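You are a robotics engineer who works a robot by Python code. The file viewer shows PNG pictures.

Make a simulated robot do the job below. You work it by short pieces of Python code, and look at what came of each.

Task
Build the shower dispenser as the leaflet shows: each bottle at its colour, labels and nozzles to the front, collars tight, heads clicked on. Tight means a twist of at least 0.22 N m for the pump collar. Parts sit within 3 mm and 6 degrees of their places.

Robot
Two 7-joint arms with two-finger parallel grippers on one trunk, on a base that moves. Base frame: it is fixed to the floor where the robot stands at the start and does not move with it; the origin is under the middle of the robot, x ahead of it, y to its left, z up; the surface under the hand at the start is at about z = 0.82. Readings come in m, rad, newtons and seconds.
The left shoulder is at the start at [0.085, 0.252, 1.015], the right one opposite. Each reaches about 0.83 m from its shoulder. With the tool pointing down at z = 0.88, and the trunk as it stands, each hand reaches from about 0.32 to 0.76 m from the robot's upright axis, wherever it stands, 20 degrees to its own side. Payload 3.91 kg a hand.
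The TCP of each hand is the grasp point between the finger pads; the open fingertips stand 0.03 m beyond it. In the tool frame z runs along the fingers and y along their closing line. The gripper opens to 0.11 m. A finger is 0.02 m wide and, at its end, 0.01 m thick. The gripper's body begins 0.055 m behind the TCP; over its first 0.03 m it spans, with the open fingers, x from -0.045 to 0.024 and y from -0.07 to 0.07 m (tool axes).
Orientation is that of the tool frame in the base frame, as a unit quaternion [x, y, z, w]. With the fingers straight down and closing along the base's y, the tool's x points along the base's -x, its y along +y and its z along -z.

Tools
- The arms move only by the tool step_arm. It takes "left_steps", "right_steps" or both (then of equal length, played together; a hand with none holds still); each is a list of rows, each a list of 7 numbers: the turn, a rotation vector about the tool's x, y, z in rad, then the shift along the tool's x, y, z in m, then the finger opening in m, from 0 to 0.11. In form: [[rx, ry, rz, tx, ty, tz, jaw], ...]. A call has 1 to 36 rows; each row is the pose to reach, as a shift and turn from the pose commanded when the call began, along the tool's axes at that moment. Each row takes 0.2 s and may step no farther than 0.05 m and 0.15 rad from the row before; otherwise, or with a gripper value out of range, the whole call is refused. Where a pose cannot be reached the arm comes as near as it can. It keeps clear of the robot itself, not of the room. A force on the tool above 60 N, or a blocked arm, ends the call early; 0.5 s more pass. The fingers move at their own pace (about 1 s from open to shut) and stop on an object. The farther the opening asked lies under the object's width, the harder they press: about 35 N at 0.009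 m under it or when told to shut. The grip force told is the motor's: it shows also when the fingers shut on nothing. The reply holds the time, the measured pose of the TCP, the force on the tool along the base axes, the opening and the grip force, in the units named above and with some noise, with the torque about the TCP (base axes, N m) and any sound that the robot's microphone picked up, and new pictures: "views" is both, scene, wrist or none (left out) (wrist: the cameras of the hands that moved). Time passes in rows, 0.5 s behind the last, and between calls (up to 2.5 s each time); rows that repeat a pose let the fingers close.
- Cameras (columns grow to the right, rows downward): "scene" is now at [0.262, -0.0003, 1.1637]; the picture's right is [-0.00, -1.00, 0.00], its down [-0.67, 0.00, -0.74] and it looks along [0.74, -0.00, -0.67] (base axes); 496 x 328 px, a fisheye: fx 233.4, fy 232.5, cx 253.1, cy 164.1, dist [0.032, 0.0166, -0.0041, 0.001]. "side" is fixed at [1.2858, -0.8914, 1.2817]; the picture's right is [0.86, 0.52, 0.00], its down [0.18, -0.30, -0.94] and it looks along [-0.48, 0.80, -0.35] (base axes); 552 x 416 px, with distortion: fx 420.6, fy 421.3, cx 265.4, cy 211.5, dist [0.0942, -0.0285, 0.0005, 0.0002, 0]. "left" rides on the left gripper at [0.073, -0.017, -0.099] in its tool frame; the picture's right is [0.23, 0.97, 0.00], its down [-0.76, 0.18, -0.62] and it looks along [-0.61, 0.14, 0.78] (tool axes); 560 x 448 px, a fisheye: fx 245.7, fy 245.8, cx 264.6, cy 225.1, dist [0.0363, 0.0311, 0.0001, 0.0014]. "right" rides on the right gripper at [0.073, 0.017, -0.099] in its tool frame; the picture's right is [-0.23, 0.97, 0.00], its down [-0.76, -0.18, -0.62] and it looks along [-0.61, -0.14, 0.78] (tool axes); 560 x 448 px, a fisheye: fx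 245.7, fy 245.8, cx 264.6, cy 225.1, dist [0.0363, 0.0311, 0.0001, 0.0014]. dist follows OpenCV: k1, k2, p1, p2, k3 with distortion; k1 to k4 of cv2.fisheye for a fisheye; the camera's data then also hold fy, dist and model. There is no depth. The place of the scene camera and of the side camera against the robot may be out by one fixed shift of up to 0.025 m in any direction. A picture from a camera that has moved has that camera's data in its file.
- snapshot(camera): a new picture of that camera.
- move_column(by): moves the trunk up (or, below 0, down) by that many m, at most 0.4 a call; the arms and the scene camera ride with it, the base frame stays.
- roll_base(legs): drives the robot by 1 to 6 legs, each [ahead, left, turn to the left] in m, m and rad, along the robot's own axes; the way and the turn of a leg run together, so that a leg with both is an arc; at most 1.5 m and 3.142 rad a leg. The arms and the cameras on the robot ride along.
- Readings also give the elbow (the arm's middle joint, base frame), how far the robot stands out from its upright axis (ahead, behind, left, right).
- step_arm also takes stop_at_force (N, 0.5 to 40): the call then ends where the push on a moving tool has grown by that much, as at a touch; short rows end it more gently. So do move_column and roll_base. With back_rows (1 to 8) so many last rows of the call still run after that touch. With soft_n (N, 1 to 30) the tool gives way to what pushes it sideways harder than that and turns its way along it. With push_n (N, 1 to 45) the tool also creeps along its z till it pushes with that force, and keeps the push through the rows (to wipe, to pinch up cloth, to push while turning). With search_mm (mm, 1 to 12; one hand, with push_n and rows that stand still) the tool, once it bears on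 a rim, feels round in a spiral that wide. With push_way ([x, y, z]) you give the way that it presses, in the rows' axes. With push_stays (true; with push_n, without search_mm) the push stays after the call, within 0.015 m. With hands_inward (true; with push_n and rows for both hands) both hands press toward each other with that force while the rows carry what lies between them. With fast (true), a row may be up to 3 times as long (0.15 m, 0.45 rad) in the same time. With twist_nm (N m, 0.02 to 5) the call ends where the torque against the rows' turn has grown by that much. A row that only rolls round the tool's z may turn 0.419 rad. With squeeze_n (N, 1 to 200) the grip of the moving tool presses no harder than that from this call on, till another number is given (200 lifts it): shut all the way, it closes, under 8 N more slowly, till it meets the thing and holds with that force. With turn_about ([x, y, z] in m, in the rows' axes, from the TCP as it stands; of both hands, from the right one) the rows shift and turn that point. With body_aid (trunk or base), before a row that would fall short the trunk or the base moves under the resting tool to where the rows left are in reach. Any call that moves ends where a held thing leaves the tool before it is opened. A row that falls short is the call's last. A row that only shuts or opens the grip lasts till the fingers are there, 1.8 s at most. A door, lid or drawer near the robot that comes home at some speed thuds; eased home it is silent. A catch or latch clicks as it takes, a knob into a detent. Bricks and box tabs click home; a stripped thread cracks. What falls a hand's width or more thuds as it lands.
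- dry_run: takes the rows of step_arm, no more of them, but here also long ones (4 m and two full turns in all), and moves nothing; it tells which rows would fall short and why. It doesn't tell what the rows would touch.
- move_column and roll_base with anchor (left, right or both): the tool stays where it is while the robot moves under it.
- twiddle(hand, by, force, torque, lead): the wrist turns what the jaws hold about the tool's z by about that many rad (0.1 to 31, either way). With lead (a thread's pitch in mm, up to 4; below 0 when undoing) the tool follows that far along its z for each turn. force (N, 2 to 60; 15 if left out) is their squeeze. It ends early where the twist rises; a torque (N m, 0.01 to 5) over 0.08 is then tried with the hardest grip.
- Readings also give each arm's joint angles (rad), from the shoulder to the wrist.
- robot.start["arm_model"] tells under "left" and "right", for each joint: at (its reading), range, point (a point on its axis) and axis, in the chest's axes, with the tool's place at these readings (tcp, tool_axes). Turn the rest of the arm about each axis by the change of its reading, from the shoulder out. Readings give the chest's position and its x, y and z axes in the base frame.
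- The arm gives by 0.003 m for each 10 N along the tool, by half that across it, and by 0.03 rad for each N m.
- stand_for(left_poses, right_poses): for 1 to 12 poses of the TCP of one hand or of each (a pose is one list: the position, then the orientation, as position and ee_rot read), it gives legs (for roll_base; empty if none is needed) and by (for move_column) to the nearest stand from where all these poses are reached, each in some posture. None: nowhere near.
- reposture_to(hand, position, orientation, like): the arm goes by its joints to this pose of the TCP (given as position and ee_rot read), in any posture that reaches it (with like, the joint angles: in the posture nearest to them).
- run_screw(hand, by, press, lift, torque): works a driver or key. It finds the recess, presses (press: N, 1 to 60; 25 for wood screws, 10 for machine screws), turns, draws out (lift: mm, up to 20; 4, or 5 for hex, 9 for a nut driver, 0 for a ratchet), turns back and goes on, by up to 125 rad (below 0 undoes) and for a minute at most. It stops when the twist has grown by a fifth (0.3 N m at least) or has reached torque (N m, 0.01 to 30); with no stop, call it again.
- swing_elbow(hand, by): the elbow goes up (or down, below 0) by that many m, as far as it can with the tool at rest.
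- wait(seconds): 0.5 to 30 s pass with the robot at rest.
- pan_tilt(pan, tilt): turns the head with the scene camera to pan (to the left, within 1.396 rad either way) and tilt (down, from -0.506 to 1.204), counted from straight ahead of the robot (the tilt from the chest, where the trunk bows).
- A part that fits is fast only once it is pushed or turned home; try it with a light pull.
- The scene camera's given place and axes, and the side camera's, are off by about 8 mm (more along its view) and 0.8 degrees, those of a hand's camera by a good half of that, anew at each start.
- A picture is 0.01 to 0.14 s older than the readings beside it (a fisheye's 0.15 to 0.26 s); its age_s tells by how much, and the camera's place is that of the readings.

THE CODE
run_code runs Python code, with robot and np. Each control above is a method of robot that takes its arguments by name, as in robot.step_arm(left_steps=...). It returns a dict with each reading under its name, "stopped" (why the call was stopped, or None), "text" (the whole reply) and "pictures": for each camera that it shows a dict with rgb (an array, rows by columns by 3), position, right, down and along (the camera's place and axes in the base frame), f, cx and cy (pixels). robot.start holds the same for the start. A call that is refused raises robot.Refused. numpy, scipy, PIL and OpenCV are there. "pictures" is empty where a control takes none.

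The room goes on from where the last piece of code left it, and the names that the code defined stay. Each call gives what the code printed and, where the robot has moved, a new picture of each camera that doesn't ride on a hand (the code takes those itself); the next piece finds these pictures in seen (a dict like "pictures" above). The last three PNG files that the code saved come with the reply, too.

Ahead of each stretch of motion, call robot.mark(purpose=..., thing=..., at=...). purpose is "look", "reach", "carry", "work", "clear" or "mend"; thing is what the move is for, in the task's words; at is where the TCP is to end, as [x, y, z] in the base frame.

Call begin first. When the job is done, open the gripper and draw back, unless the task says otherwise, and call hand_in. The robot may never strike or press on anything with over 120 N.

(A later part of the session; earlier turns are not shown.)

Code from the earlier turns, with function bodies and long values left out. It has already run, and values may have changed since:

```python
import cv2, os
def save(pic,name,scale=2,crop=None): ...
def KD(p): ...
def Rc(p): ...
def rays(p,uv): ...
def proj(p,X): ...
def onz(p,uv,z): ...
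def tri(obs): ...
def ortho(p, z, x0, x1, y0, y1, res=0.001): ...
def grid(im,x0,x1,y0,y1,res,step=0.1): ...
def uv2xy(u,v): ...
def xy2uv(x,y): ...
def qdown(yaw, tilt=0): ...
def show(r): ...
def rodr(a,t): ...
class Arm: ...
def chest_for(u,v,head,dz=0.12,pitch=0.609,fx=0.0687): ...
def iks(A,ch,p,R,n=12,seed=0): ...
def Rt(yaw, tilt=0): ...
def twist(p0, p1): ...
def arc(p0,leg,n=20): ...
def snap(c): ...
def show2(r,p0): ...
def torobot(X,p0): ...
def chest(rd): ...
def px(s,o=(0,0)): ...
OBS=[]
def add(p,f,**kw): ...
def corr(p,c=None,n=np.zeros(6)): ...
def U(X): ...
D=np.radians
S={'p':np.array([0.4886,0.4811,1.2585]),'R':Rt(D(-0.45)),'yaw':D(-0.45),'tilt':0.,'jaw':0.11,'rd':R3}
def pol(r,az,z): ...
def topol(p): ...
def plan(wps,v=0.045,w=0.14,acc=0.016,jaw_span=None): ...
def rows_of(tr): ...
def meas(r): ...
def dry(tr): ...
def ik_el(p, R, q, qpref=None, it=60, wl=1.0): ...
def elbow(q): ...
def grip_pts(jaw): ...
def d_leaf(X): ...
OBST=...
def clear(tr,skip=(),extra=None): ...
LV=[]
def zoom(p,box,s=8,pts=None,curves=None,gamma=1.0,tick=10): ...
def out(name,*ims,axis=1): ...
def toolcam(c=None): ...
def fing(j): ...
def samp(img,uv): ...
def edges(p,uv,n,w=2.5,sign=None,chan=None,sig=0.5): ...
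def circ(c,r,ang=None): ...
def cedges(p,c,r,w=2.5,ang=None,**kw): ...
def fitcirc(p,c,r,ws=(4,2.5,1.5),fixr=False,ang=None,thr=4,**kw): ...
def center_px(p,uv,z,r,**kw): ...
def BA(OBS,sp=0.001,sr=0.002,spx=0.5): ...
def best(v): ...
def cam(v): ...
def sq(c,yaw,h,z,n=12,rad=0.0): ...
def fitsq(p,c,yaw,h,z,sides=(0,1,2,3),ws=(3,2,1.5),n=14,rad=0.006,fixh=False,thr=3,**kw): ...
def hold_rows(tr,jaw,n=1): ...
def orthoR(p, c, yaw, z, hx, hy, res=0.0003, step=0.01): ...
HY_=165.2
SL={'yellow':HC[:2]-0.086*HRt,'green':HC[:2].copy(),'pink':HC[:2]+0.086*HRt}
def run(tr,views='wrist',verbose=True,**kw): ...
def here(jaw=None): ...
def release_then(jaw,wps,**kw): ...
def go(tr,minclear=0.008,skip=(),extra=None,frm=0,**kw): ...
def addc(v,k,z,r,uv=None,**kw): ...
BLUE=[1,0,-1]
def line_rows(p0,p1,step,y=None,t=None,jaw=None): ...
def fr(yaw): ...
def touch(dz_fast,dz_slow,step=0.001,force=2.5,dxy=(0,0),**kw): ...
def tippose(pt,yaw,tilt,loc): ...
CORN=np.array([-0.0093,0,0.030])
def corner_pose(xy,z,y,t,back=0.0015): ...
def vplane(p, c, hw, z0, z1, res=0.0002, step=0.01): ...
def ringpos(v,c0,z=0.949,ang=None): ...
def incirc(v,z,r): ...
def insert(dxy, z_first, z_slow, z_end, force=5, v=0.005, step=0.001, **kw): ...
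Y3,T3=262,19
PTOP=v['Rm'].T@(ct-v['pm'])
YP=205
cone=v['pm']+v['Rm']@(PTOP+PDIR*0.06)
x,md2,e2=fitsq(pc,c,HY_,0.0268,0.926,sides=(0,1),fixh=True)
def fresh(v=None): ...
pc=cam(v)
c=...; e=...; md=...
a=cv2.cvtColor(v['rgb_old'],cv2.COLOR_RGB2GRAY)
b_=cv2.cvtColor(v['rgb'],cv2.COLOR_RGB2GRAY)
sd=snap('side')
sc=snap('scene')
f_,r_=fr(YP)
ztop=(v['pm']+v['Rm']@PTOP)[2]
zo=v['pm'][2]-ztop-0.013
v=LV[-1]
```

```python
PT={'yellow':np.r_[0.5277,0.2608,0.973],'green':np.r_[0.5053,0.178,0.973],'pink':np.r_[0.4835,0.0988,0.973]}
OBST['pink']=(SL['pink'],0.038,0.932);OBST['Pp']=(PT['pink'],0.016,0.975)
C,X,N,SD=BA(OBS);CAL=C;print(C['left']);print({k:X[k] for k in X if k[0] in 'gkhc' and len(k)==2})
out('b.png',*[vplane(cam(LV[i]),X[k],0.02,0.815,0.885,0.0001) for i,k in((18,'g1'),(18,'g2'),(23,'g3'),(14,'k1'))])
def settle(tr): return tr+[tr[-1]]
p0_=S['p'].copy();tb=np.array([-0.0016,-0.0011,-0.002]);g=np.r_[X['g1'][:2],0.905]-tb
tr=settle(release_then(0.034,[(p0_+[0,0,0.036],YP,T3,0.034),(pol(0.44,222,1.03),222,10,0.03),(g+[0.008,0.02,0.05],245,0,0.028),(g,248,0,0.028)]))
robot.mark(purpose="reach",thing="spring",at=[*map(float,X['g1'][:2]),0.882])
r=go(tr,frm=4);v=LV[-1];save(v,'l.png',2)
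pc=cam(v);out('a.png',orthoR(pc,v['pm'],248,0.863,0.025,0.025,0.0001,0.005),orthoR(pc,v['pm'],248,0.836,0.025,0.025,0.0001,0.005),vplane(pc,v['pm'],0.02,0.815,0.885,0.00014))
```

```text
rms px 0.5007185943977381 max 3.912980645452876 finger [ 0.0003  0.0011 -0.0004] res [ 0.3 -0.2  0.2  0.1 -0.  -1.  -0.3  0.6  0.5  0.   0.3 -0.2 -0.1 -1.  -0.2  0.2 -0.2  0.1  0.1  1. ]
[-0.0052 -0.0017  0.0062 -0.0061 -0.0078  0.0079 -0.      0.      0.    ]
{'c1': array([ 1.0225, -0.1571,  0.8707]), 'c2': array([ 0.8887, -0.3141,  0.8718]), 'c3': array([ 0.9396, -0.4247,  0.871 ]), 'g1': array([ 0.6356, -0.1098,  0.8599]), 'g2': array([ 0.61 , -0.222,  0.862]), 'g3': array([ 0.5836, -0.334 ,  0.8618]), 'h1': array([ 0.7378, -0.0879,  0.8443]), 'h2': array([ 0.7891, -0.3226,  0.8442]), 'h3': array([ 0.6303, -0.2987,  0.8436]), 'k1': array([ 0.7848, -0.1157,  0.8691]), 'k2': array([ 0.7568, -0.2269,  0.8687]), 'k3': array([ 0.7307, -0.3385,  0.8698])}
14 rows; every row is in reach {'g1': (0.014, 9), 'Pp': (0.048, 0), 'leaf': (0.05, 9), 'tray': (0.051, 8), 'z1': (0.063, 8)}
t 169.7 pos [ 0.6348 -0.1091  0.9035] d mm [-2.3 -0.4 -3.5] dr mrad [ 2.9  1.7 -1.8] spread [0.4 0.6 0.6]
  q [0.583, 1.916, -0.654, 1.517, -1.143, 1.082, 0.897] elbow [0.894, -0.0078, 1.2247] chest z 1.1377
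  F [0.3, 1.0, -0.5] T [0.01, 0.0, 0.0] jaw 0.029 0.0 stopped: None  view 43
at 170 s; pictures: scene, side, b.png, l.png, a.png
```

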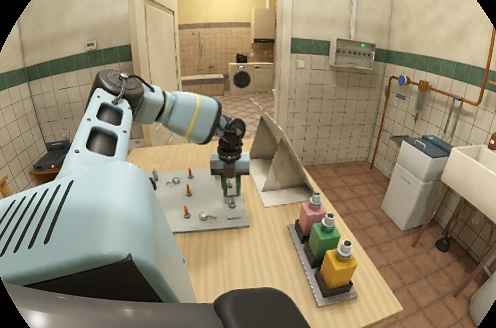

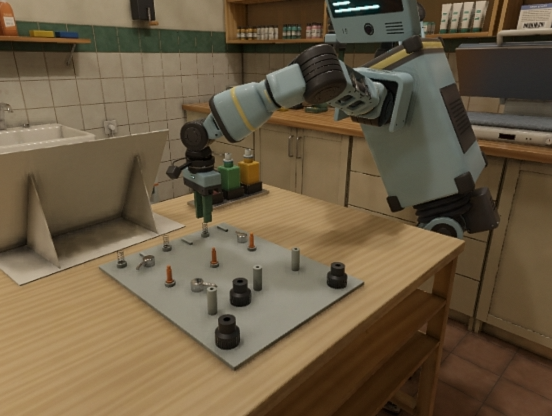

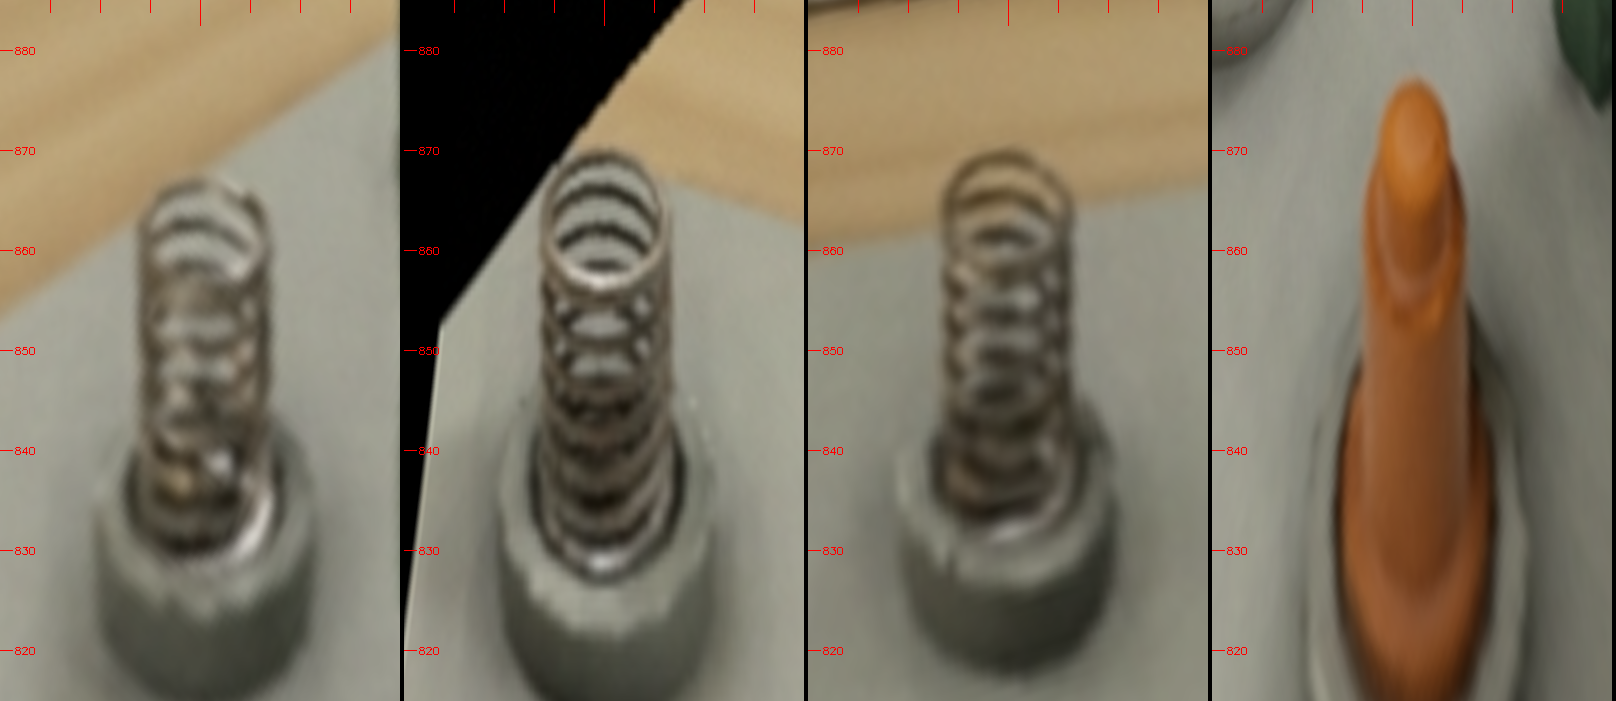

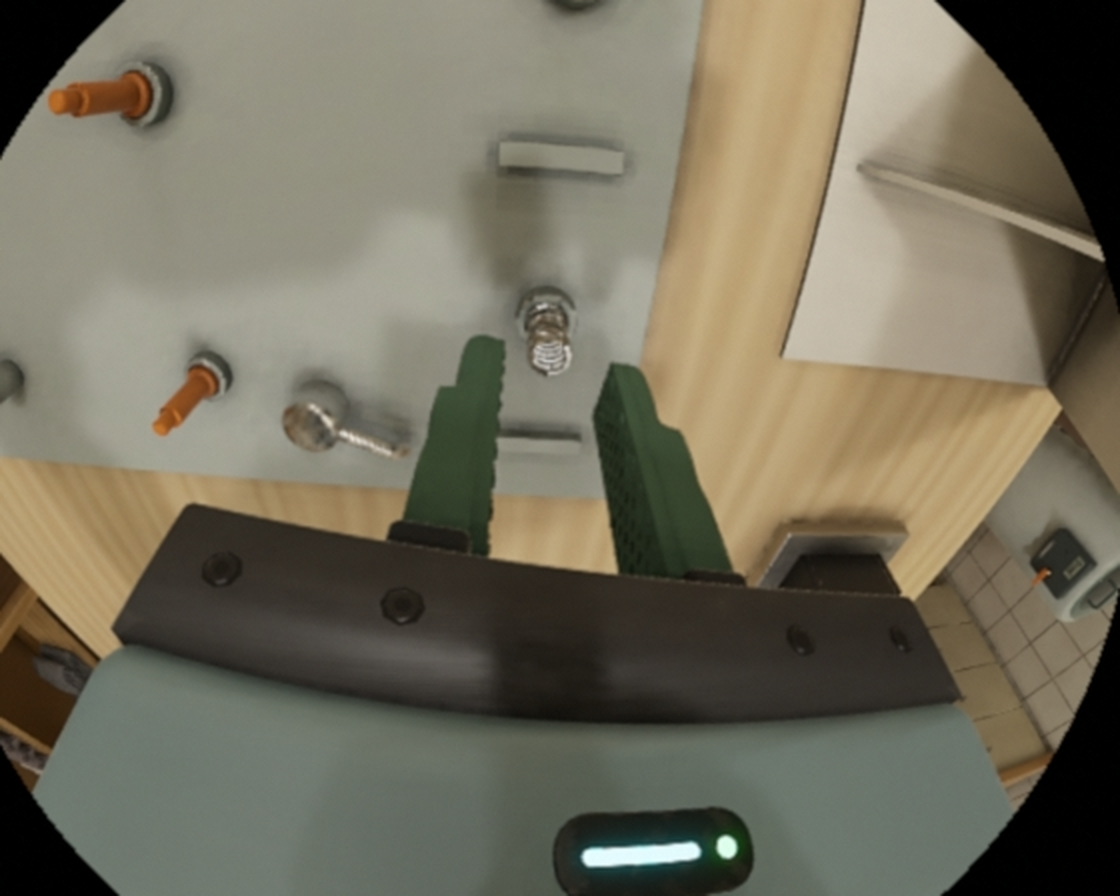

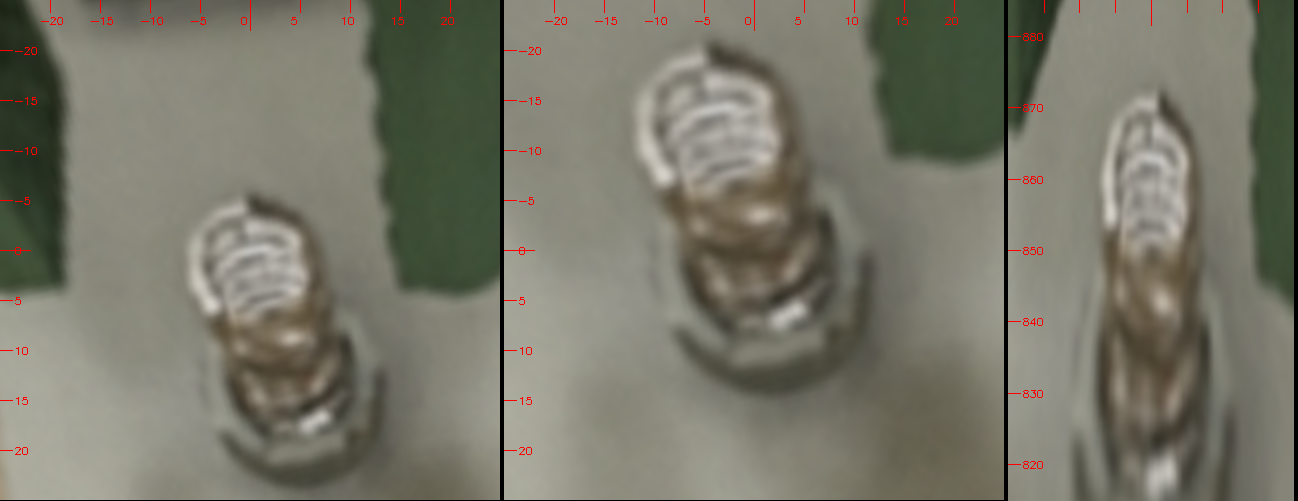

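```python
f_,r_=fr(248);g=S['p']+np.r_[0.0005*f_+0.0003*r_,0.881-v['pm'][2]]
tr=plan([(g,248,0,0.028)],v=0.012,acc=0.01);tr=hold_rows(hold_rows(tr,0.028),0.0,2)
r=go(tr,skip=['g1'],squeeze_n=8);v=LV[-1];save(v,'b.png',4,(225,130,335,230));zpick=v['pm'][2]
assert 0.010<r['left_gripper_width']<0.015
del OBST['g1']
SPR=np.array([[0,0,0.053]])
p0_=S['p'].copy();hb=np.array([-0.001,0.0005,-0.0022]);t_=np.r_[PT['yellow'][:2],1.032]-hb
tr=settle(plan([(p0_+[0,0,0.03],248,0,0),(pol(0.43,233,0.975),238,0,0),(pol(0.35,208,1.045),212,0,0),(t_+[0,0,0.012],200,0,0),(t_,200,0,0)]))
robot.mark(purpose="carry",thing="spring",at=[*map(float,PT['yellow'][:2]),1.006])
r=go(tr,frm=2,extra=SPR,minclear=0.005);v=LV[-1];save(v,'l.png',2)
pc=cam(v);out('a.png',orthoR(pc,v['pm'],200,0.973,0.02,0.02,0.0001,0.005),orthoR(pc,v['pm'],200,v['pm'][2]-0.0525,0.02,0.02,0.0001,0.005),zoom(v,(250,140,300,215),8,curves=[incirc(v,0.0525,0.0065),incirc(v,0.019,0.0065)]))
```

```text
7 rows; every row is in reach {'tray': (0.028, 3), 'leaf': (0.048, 2), 'z1': (0.054, 4), 'h1': (0.066, 4), 'k1': (0.093, 3)}
t 172.3 pos [ 0.635  -0.1103  0.8805] d mm [-2.3 -1.  -3.9] dr mrad [ 2.5  1.7 -1.9] spread [0.7 0.8 0.2]
  q [0.553, 1.873, -0.648, 1.499, -1.175, 1.054, 0.904] elbow [0.8902, -0.0075, 1.2115] chest z 1.1377
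  F [0.6, -0.6, 0.5] T [-0.02, 0.0, 0.0] jaw 0.0129 7.4 stopped: None {'left_mean force': [0.15, -0.03, -0.04]} view 44
16 rows; every row is in reach {'Py': (0.006, 12), 'yellow': (0.049, 12), 'leaf': (0.054, 0), 'Pg': (0.056, 8), 'tray': (0.065, 0)}
t 175.8 pos [0.5282 0.2603 1.0308] d mm [-0.5  0.  -3.4] dr mrad [0.2 0.4 0.4] spread [0.2 0.3 0.4]
  q [-0.066, 2.337, 0.515, 2.002, -1.028, 1.18, 1.08] elbow [0.7629, 0.0865, 1.3247] chest z 1.1398
  F [0.2, 0.4, 0.2] T [-0.02, -0.01, -0.03] jaw 0.0129 7.3 stopped: None  view 45
at 176 s; pictures: scene, side, b.png, l.png, a.png
```

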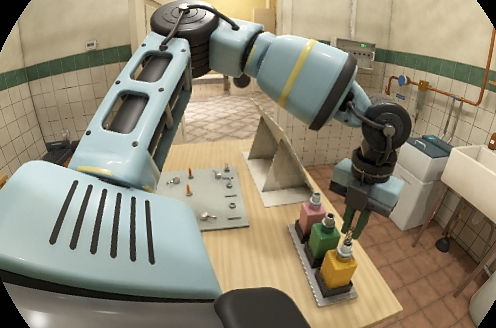

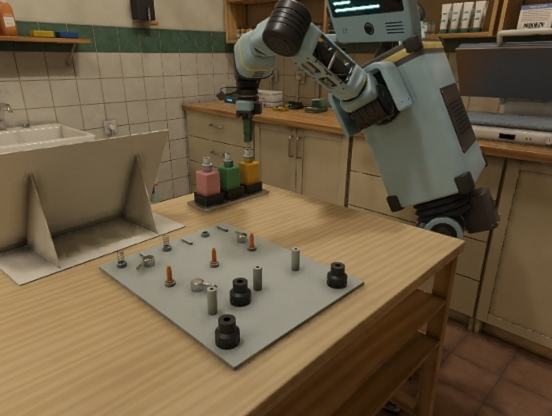

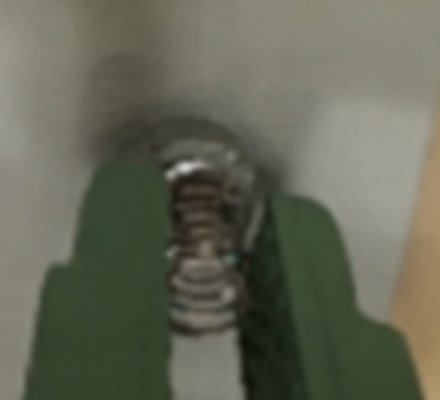

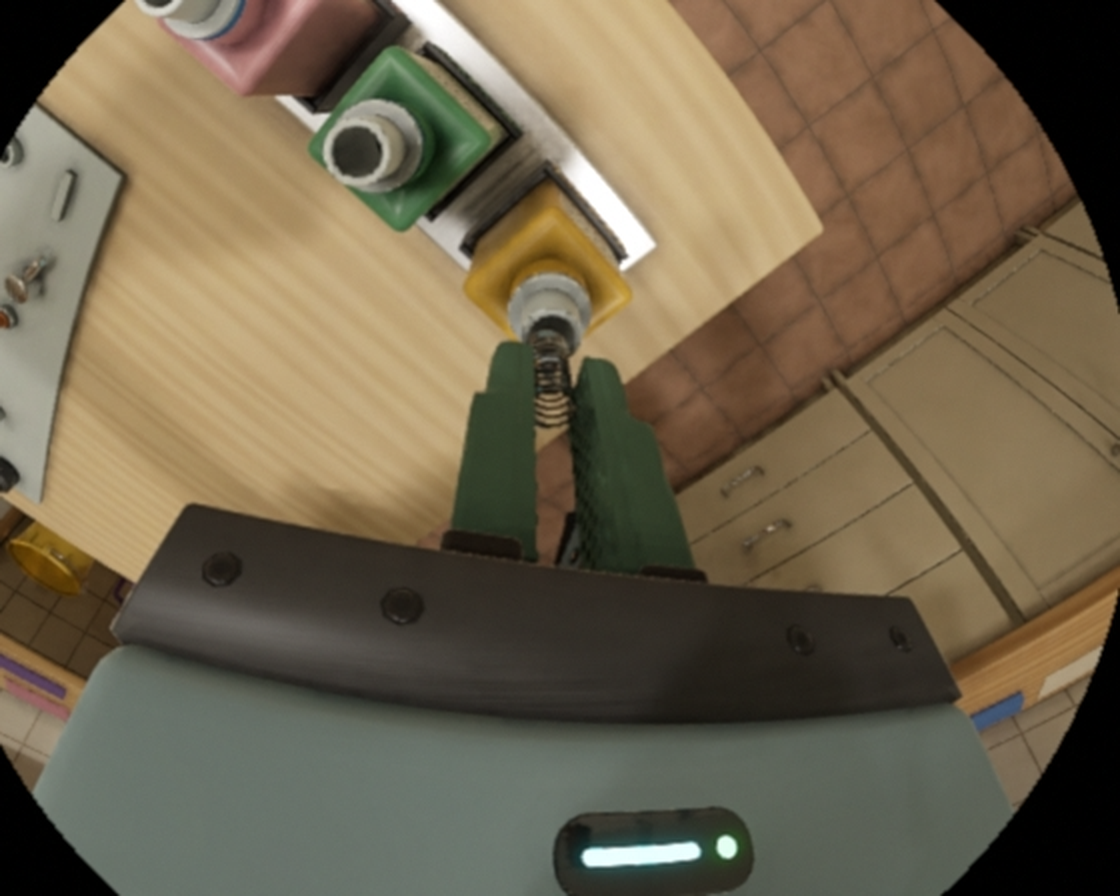

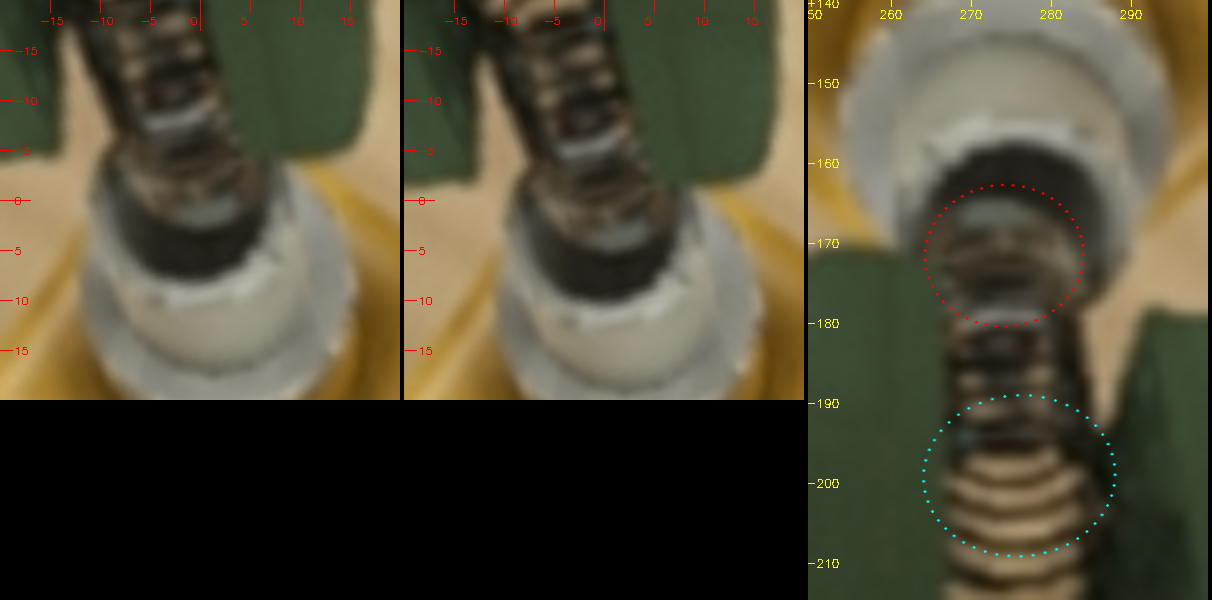

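```python
c,rr=addc(v,'Pg',0.973,0.0079,uv=(178,76),sign=1);PT['green'][:2]=(PT['green'][:2]+c[:2])/2
f_,r_=fr(200);zc=S['p'][2]-S['pm'][2];xy=S['p'][:2]+0.0015*f_-0.0011*r_
tr=settle(plan([(np.r_[xy,1.029+zc],200,0,0),(np.r_[xy,1.005+zc],200,0,0)],v=0.004,acc=0.003))
r=run(tr,stop_at_force=2.5);v=LV[-1]
out('a.png',zoom(v,(245,150,305,225),8),zoom(snap('scene'),(325,215,370,275),9))
```

```text
Pg [177.83  75.65] [0.5057 0.1784 0.973 ] r 0.0078 res 0.16 48
t 178.0 pos [0.5254 0.2607 1.0048] d mm [-1.5 -0.1 -3.6] dr mrad [0.3 0.7 0.8] spread [0.  0.7 1. ]
  q [-0.115, 2.346, 0.496, 2.012, -1.066, 1.117, 1.098] elbow [0.753, 0.0877, 1.3167] chest z 1.1397
  F [-0.1, 0.1, -0.8] T [0.03, 0.03, 0.01] jaw 0.0129 7.4 stopped: None  view 46
at 178 s; pictures: scene, side, a.png
```

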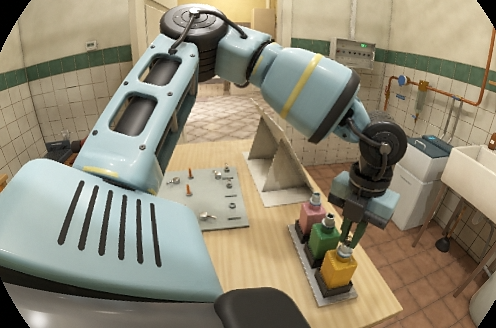

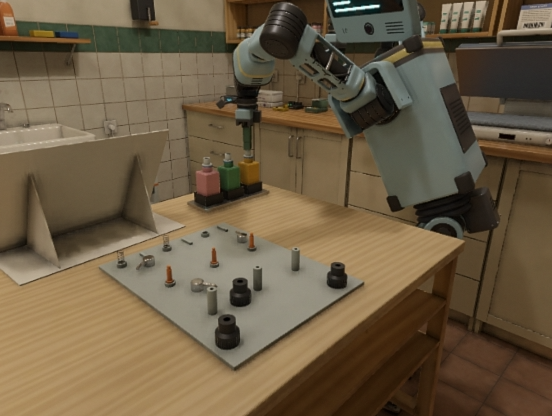

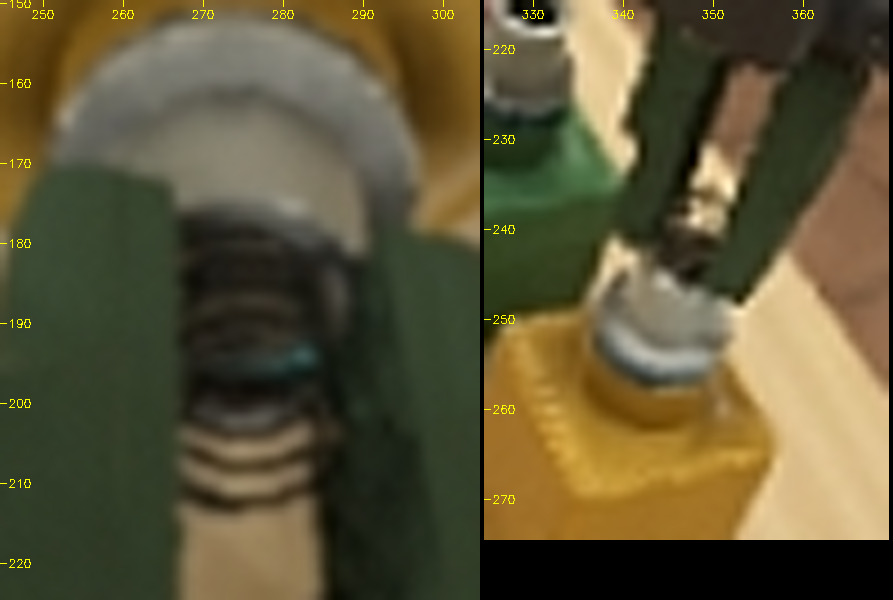

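```python
Y2,T2=248,10
p0_=S['p'].copy();tb=np.array([-0.0022,-0.0008,-0.003]);g=corner_pose(X['g2'],0.873,Y2,T2,0.008)-tb
tr=settle(release_then(0.028,[(p0_+[0,0,0.025],200,0,0.028),(pol(0.37,212,1.035),218,0,0.028),(pol(0.50,240,0.995),242,6,0.028),(g+[0.008,0.018,0.04],Y2,T2,0.028),(g,Y2,T2,0.028)]))
robot.mark(purpose="reach",thing="spring",at=list(map(float,corner_pose(X['g2'],0.85,Y2,T2,0.008))))
r=go(tr,frm=4);v=LV[-1];save(v,'l.png',2)
pc=cam(v);cn=v['pm']+v['Rm']@CORN;print(cn)
out('a.png',orthoR(pc,cn,Y2,0.863,0.025,0.025,0.0001,0.005),orthoR(pc,cn,Y2,0.837,0.025,0.025,0.0001,0.005),zoom(snap('scene'),(300,185,370,275),6))
```

```text
19 rows; every row is in reach {'g2': (0.012, 13), 'Pg': (0.043, 0), 'tray': (0.05, 14), 'leaf': (0.053, 13), 'h3': (0.059, 13)}
t 182.4 pos [ 0.6121 -0.2174  0.9039] d mm [-1.7  0.1 -3.2] dr mrad [ 1.8  0.6 -4. ] spread [0.5 0.6 0.3]
  q [0.848, 1.59, -0.531, 1.093, -1.593, 1.304, 0.723] elbow [0.8792, -0.0216, 1.1292] chest z 1.1383
  F [-0.2, 0.1, 0.3] T [0.0, 0.01, 0.0] jaw 0.0281 0.2 stopped: None  view 47
[ 0.6135 -0.2137  0.8728]
at 182 s; pictures: scene, side, l.png, a.png
```

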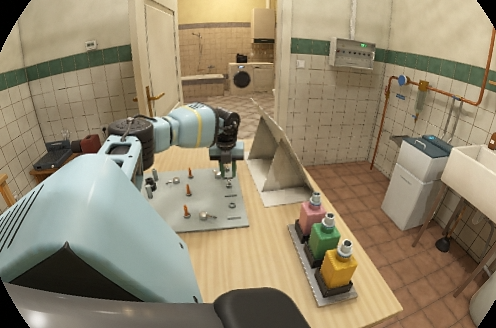

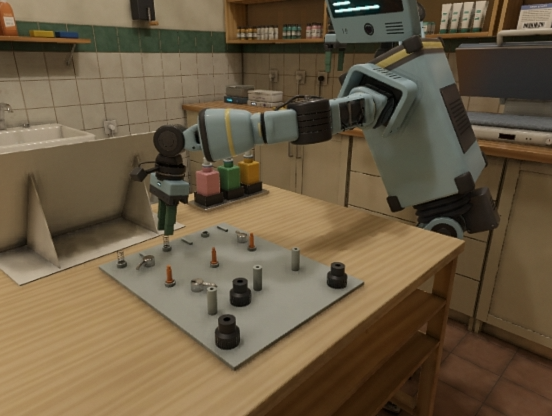

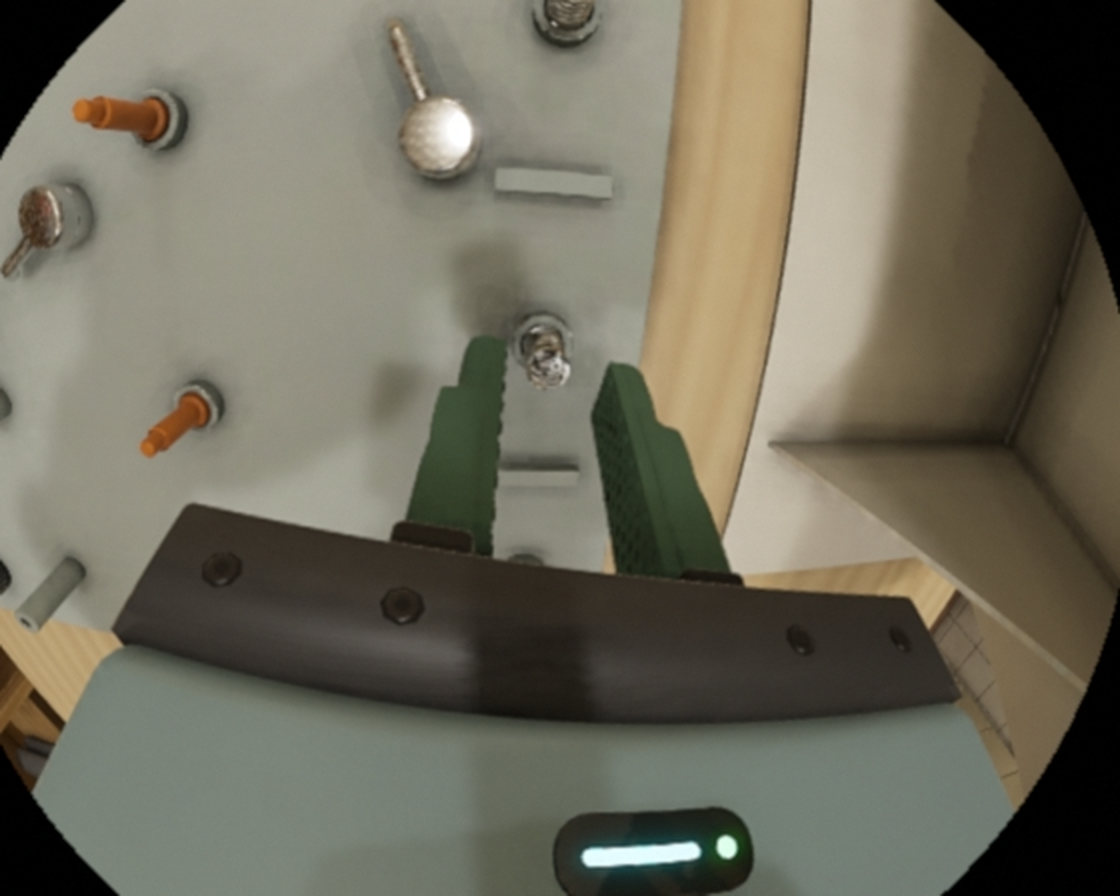

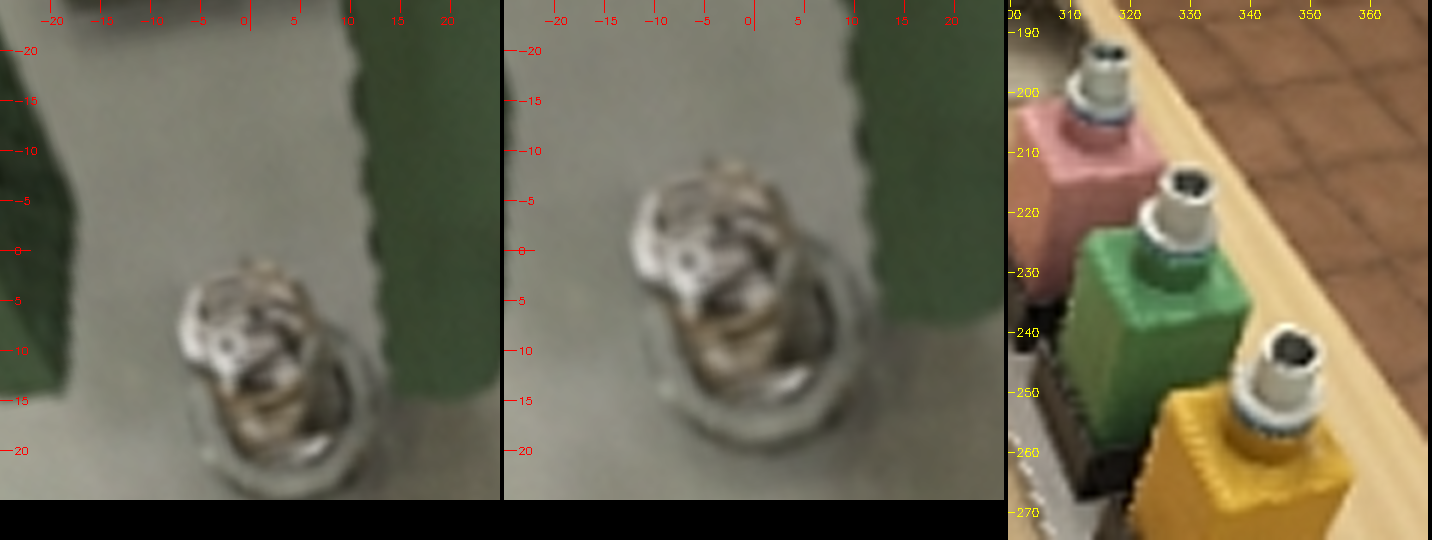

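```python
f_,r_=fr(Y2);sxy=cn[:2]+0.0073*f_-0.0002*r_
g=S['p']+np.r_[-0.0002*r_,0.850-cn[2]]
tr=plan([(g,Y2,T2,0.028)],v=0.012,acc=0.01);tr=hold_rows(hold_rows(tr,0.028),0.0,2)
r=go(tr,skip=['g2'],squeeze_n=8);v=LV[-1];save(v,'b.png',4,(225,130,335,230))
assert 0.010<r['left_gripper_width']<0.015
del OBST['g2']
cn=v['pm']+v['Rm']@CORN;SB=CORN+Rt(D(Y2),D(T2)).T@np.r_[0.0073*f_,0.829-cn[2]]
p0_=S['p'].copy();hb=np.array([-0.0007,0.0002,-0.003]);YG=205;t_=tippose(np.r_[PT['green'][:2],0.979],YG,T2,SB)-hb
tr=settle(plan([(p0_+[0,0,0.03],Y2,T2,0),(pol(0.52,240,0.975),242,T2,0),(pol(0.40,216,1.045),216,T2,0),(t_+[0,0,0.012],YG,T2,0),(t_,YG,T2,0)]))
robot.mark(purpose="carry",thing="spring",at=[*map(float,t_[:2]),1.006])
r=go(tr,frm=2,extra=SB[None],minclear=0.005);v=LV[-1];save(v,'l.png',2)
def spring_view(v,yaw,SB):
    pc=cam(v);sb=v['pm']+v['Rm']@SB
    out('a.png',orthoR(pc,sb,yaw,0.973,0.02,0.02,0.0001,0.005),orthoR(pc,sb,yaw,sb[2],0.02,0.02,0.0001,0.005),zoom(v,(250,150,300,225),8,curves=[proj(pc,circ(sb,0.0065)),proj(pc,circ(sb+[0,0,0.034],0.0065))]));return sb
sb=spring_view(v,YG,SB);print(sb,(PT['green']-sb)[:2]@np.array(fr(YG)).T)
```

```text
7 rows; every row is in reach {'tray': (0.027, 3), 'h3': (0.049, 4), 'leaf': (0.051, 2), 'k2': (0.084, 3), 'z3': (0.092, 3)}
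t 185.0 pos [ 0.6112 -0.2173  0.8819] d mm [-2.3  0.  -2.4] dr mrad [ 1.1  1.  -3. ] spread [0.7 0.  0.1]
  q [0.829, 1.562, -0.545, 1.077, -1.6, 1.262, 0.723] elbow [0.879, -0.017, 1.1184] chest z 1.1382
  F [0.1, 0.0, -0.8] T [0.02, -0.01, -0.01] jaw 0.0126 8.8 stopped: None {'left_mean force': [0.05, 0.08, 0.22]} view 48
17 rows; every row is in reach {'Pg': (0.007, 13), 'green': (0.05, 14), 'Pp': (0.058, 9), 'leaf': (0.064, 0), 'tray': (0.064, 0)}
t 188.5 pos [0.5082 0.1795 1.0313] d mm [-1.1  0.1 -3.6] dr mrad [ 0.1  2.6 -3.7] spread [0.6 0.4 0.4]
  q [0.061, 2.203, 0.361, 1.983, -1.243, 1.15, 1.077] elbow [0.7985, 0.0505, 1.3056] chest z 1.1384
  F [0.3, -0.2, -0.4] T [0.02, -0.02, 0.01] jaw 0.0126 9.2 stopped: None  view 49
[0.505  0.1781 0.9784] [-0.0005  0.0002]
at 189 s; pictures: scene, side, b.png, l.png, a.png
```

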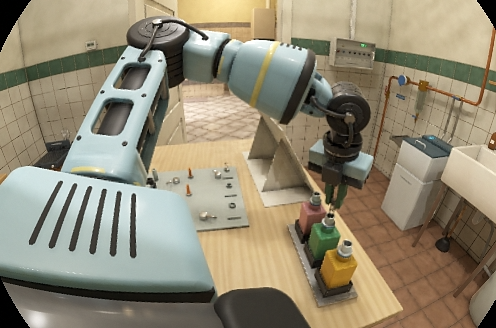

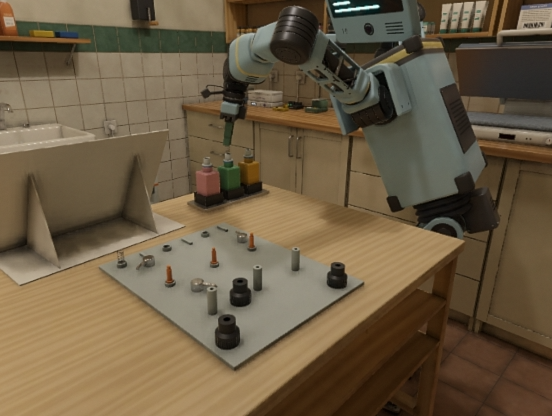

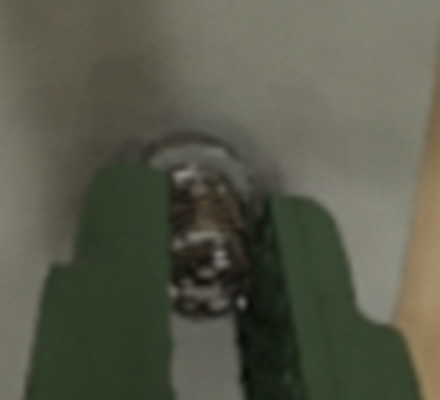

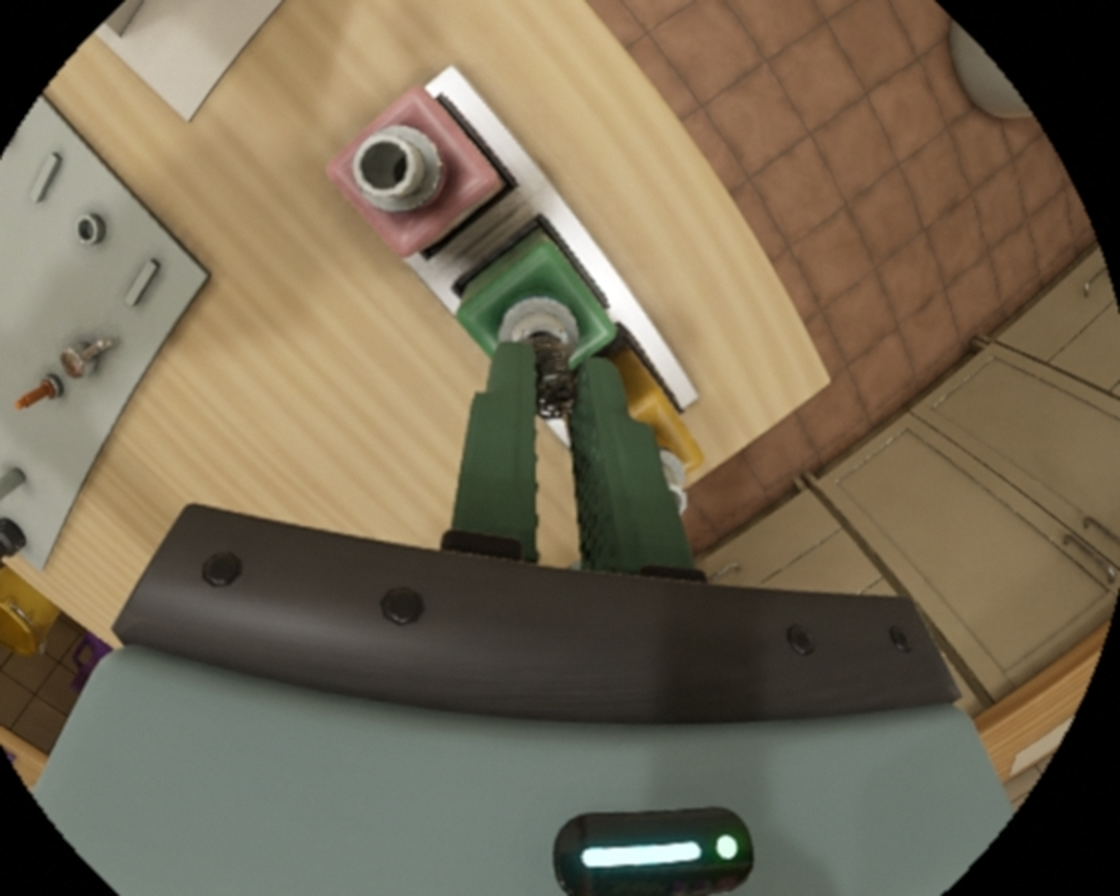

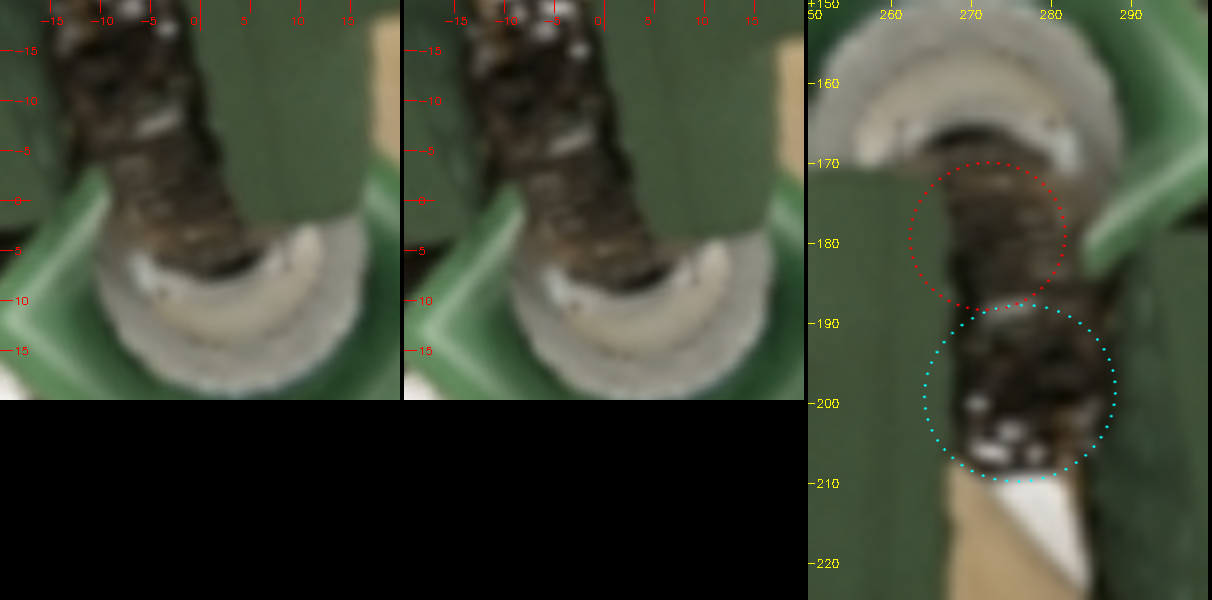

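```python
c,rr=addc(v,'Pp',0.973,0.0079,uv=(190.5,82),sign=1);PT['pink'][:2]=(PT['pink'][:2]+c[:2])/2
f_,r_=fr(YG);cn=v['pm']+v['Rm']@CORN;xy=S['p'][:2]-0.001*f_+0.0001*r_;z0=S['p'][2]
tr=settle(plan([(np.r_[xy,z0-0.002],YG,T2,0),(np.r_[xy,z0+0.975-cn[2]],YG,T2,0)],v=0.004,acc=0.003))
r=run(tr,stop_at_force=2.5);v=LV[-1]
out('a.png',zoom(v,(245,150,305,225),8),zoom(snap('scene'),(305,185,350,245),9))
for y,t in ((248,28),(248,32),(252,30)):
    p=corner_pose(X['g3'],0.85,y,t,0.004)
    q,e=ik_el(p,Rt(D(y),D(t)),np.array([1.2,1.5,-1.2,0.6,-1.4,1.0,0.5]));print(y,t,q.round(2),round(e,4),clear([(p,Rt(D(y),D(t)),0.028,0,0)],skip=['g3']))
```

```text
Pp [191.42  82.28] [0.4838 0.0989 0.973 ] r 0.0076 res 0.10 48
t 190.8 pos [0.5102 0.179  1.0062] d mm [ 0.1 -0.8 -3.6] dr mrad [ 1.1  4.2 -4.2] spread [0.4 0.3 0.4]
  q [0.023, 2.196, 0.337, 2.009, -1.293, 1.093, 1.11] elbow [0.795, 0.051, 1.2959] chest z 1.1384
  F [-0.5, -0.3, 0.2] T [0.0, 0.03, 0.01] jaw 0.0126 8.7 stopped: None  view 50
248 28 [ 1.5   1.32 -1.07  0.53 -1.82  1.    0.45] 0.0 {'z3': (0.022, 0), 'tray': (0.024, 0), 'h3': (0.033, 0), 'leaf': (0.053, 0), 'k3': (0.073, 0)}
248 32 [ 1.41  1.4  -1.1   0.71 -1.82  0.91  0.6 ] 0.0 {'z3': (0.022, 0), 'tray': (0.024, 0), 'h3': (0.032, 0), 'leaf': (0.053, 0), 'k3': (0.072, 0)}
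252 30 [ 1.47  1.35 -1.09  0.62 -1.87  0.98  0.61] 0.0 {'z3': (0.021, 0), 'tray': (0.024, 0), 'h3': (0.031, 0), 'leaf': (0.051, 0), 'k3': (0.078, 0)}
at 191 s; pictures: scene, side, a.png
```

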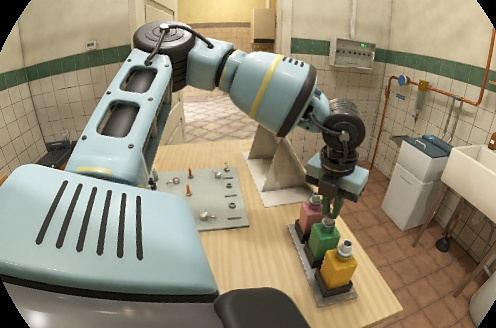

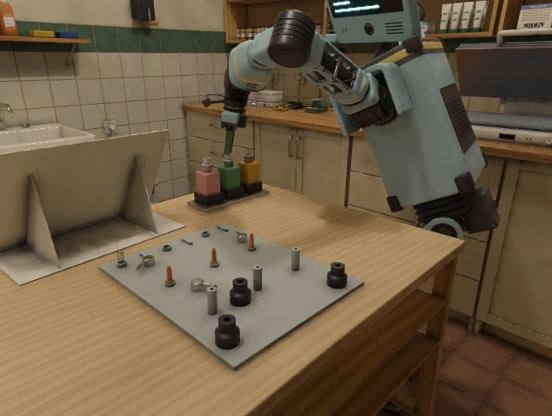

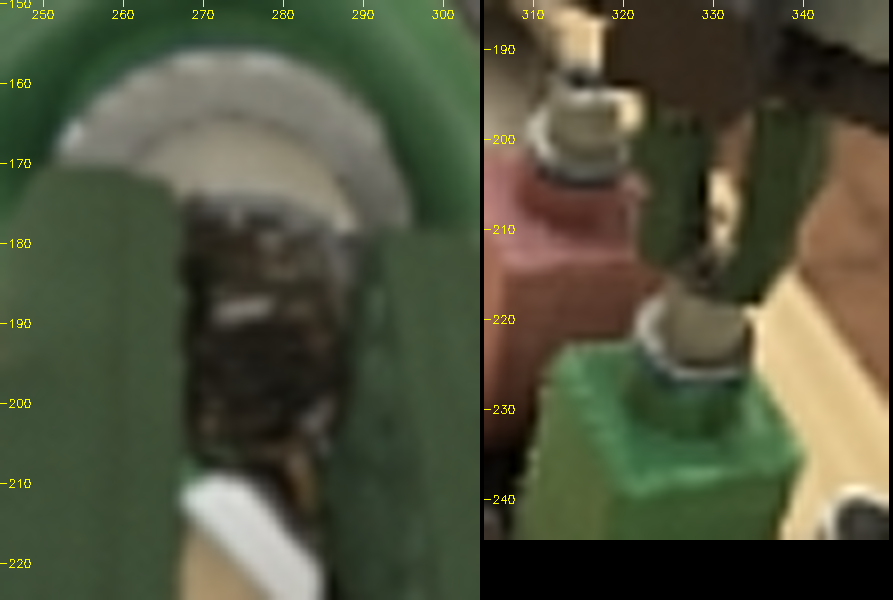

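```python
Y3,T3=248,28
p0_=S['p'].copy();tb=np.array([-0.002,0.0,-0.002]);g=corner_pose(X['g3'],0.873,Y3,T3,0.004)-tb
tr=settle(release_then(0.028,[(p0_+[0,0,0.025],YG,T2,0.028),(pol(0.42,219,1.035),222,13,0.028),(pol(0.58,242,0.99),243,22,0.028),(g+[0.008,0.018,0.035],Y3,T3,0.028),(g,Y3,T3,0.028)]))
robot.mark(purpose="reach",thing="spring",at=list(map(float,corner_pose(X['g3'],0.848,Y3,T3,0.004))))
r=go(tr,frm=4);v=LV[-1];save(v,'l.png',2)
pc=cam(v);cn=v['pm']+v['Rm']@CORN;print(cn)
out('a.png',orthoR(pc,cn,Y3,0.863,0.025,0.025,0.0001,0.005),orthoR(pc,cn,Y3,0.837,0.025,0.025,0.0001,0.005),zoom(snap('scene'),(300,185,370,275),6))
```

```text
19 rows; every row is in reach {'g3': (0.013, 14), 'z3': (0.037, 14), 'h3': (0.044, 13), 'Pp': (0.048, 0), 'tray': (0.049, 14)}
t 195.0 pos [ 0.5858 -0.325   0.9033] d mm [-3.5 -0.2 -2.6] dr mrad [ 0.6 -2.4 -1.6] spread [0.3 0.6 0.4]
  q [1.265, 1.267, -0.382, 0.585, -2.229, 1.166, 0.401] elbow [0.8104, 0.0017, 1.0719] chest z 1.1376
  F [-0.1, -1.1, 0.0] T [0.01, 0.0, -0.01] jaw 0.0278 0.2 stopped: None  view 51
[ 0.5837 -0.3305  0.8724]
at 195 s; pictures: scene, side, l.png, a.png
```

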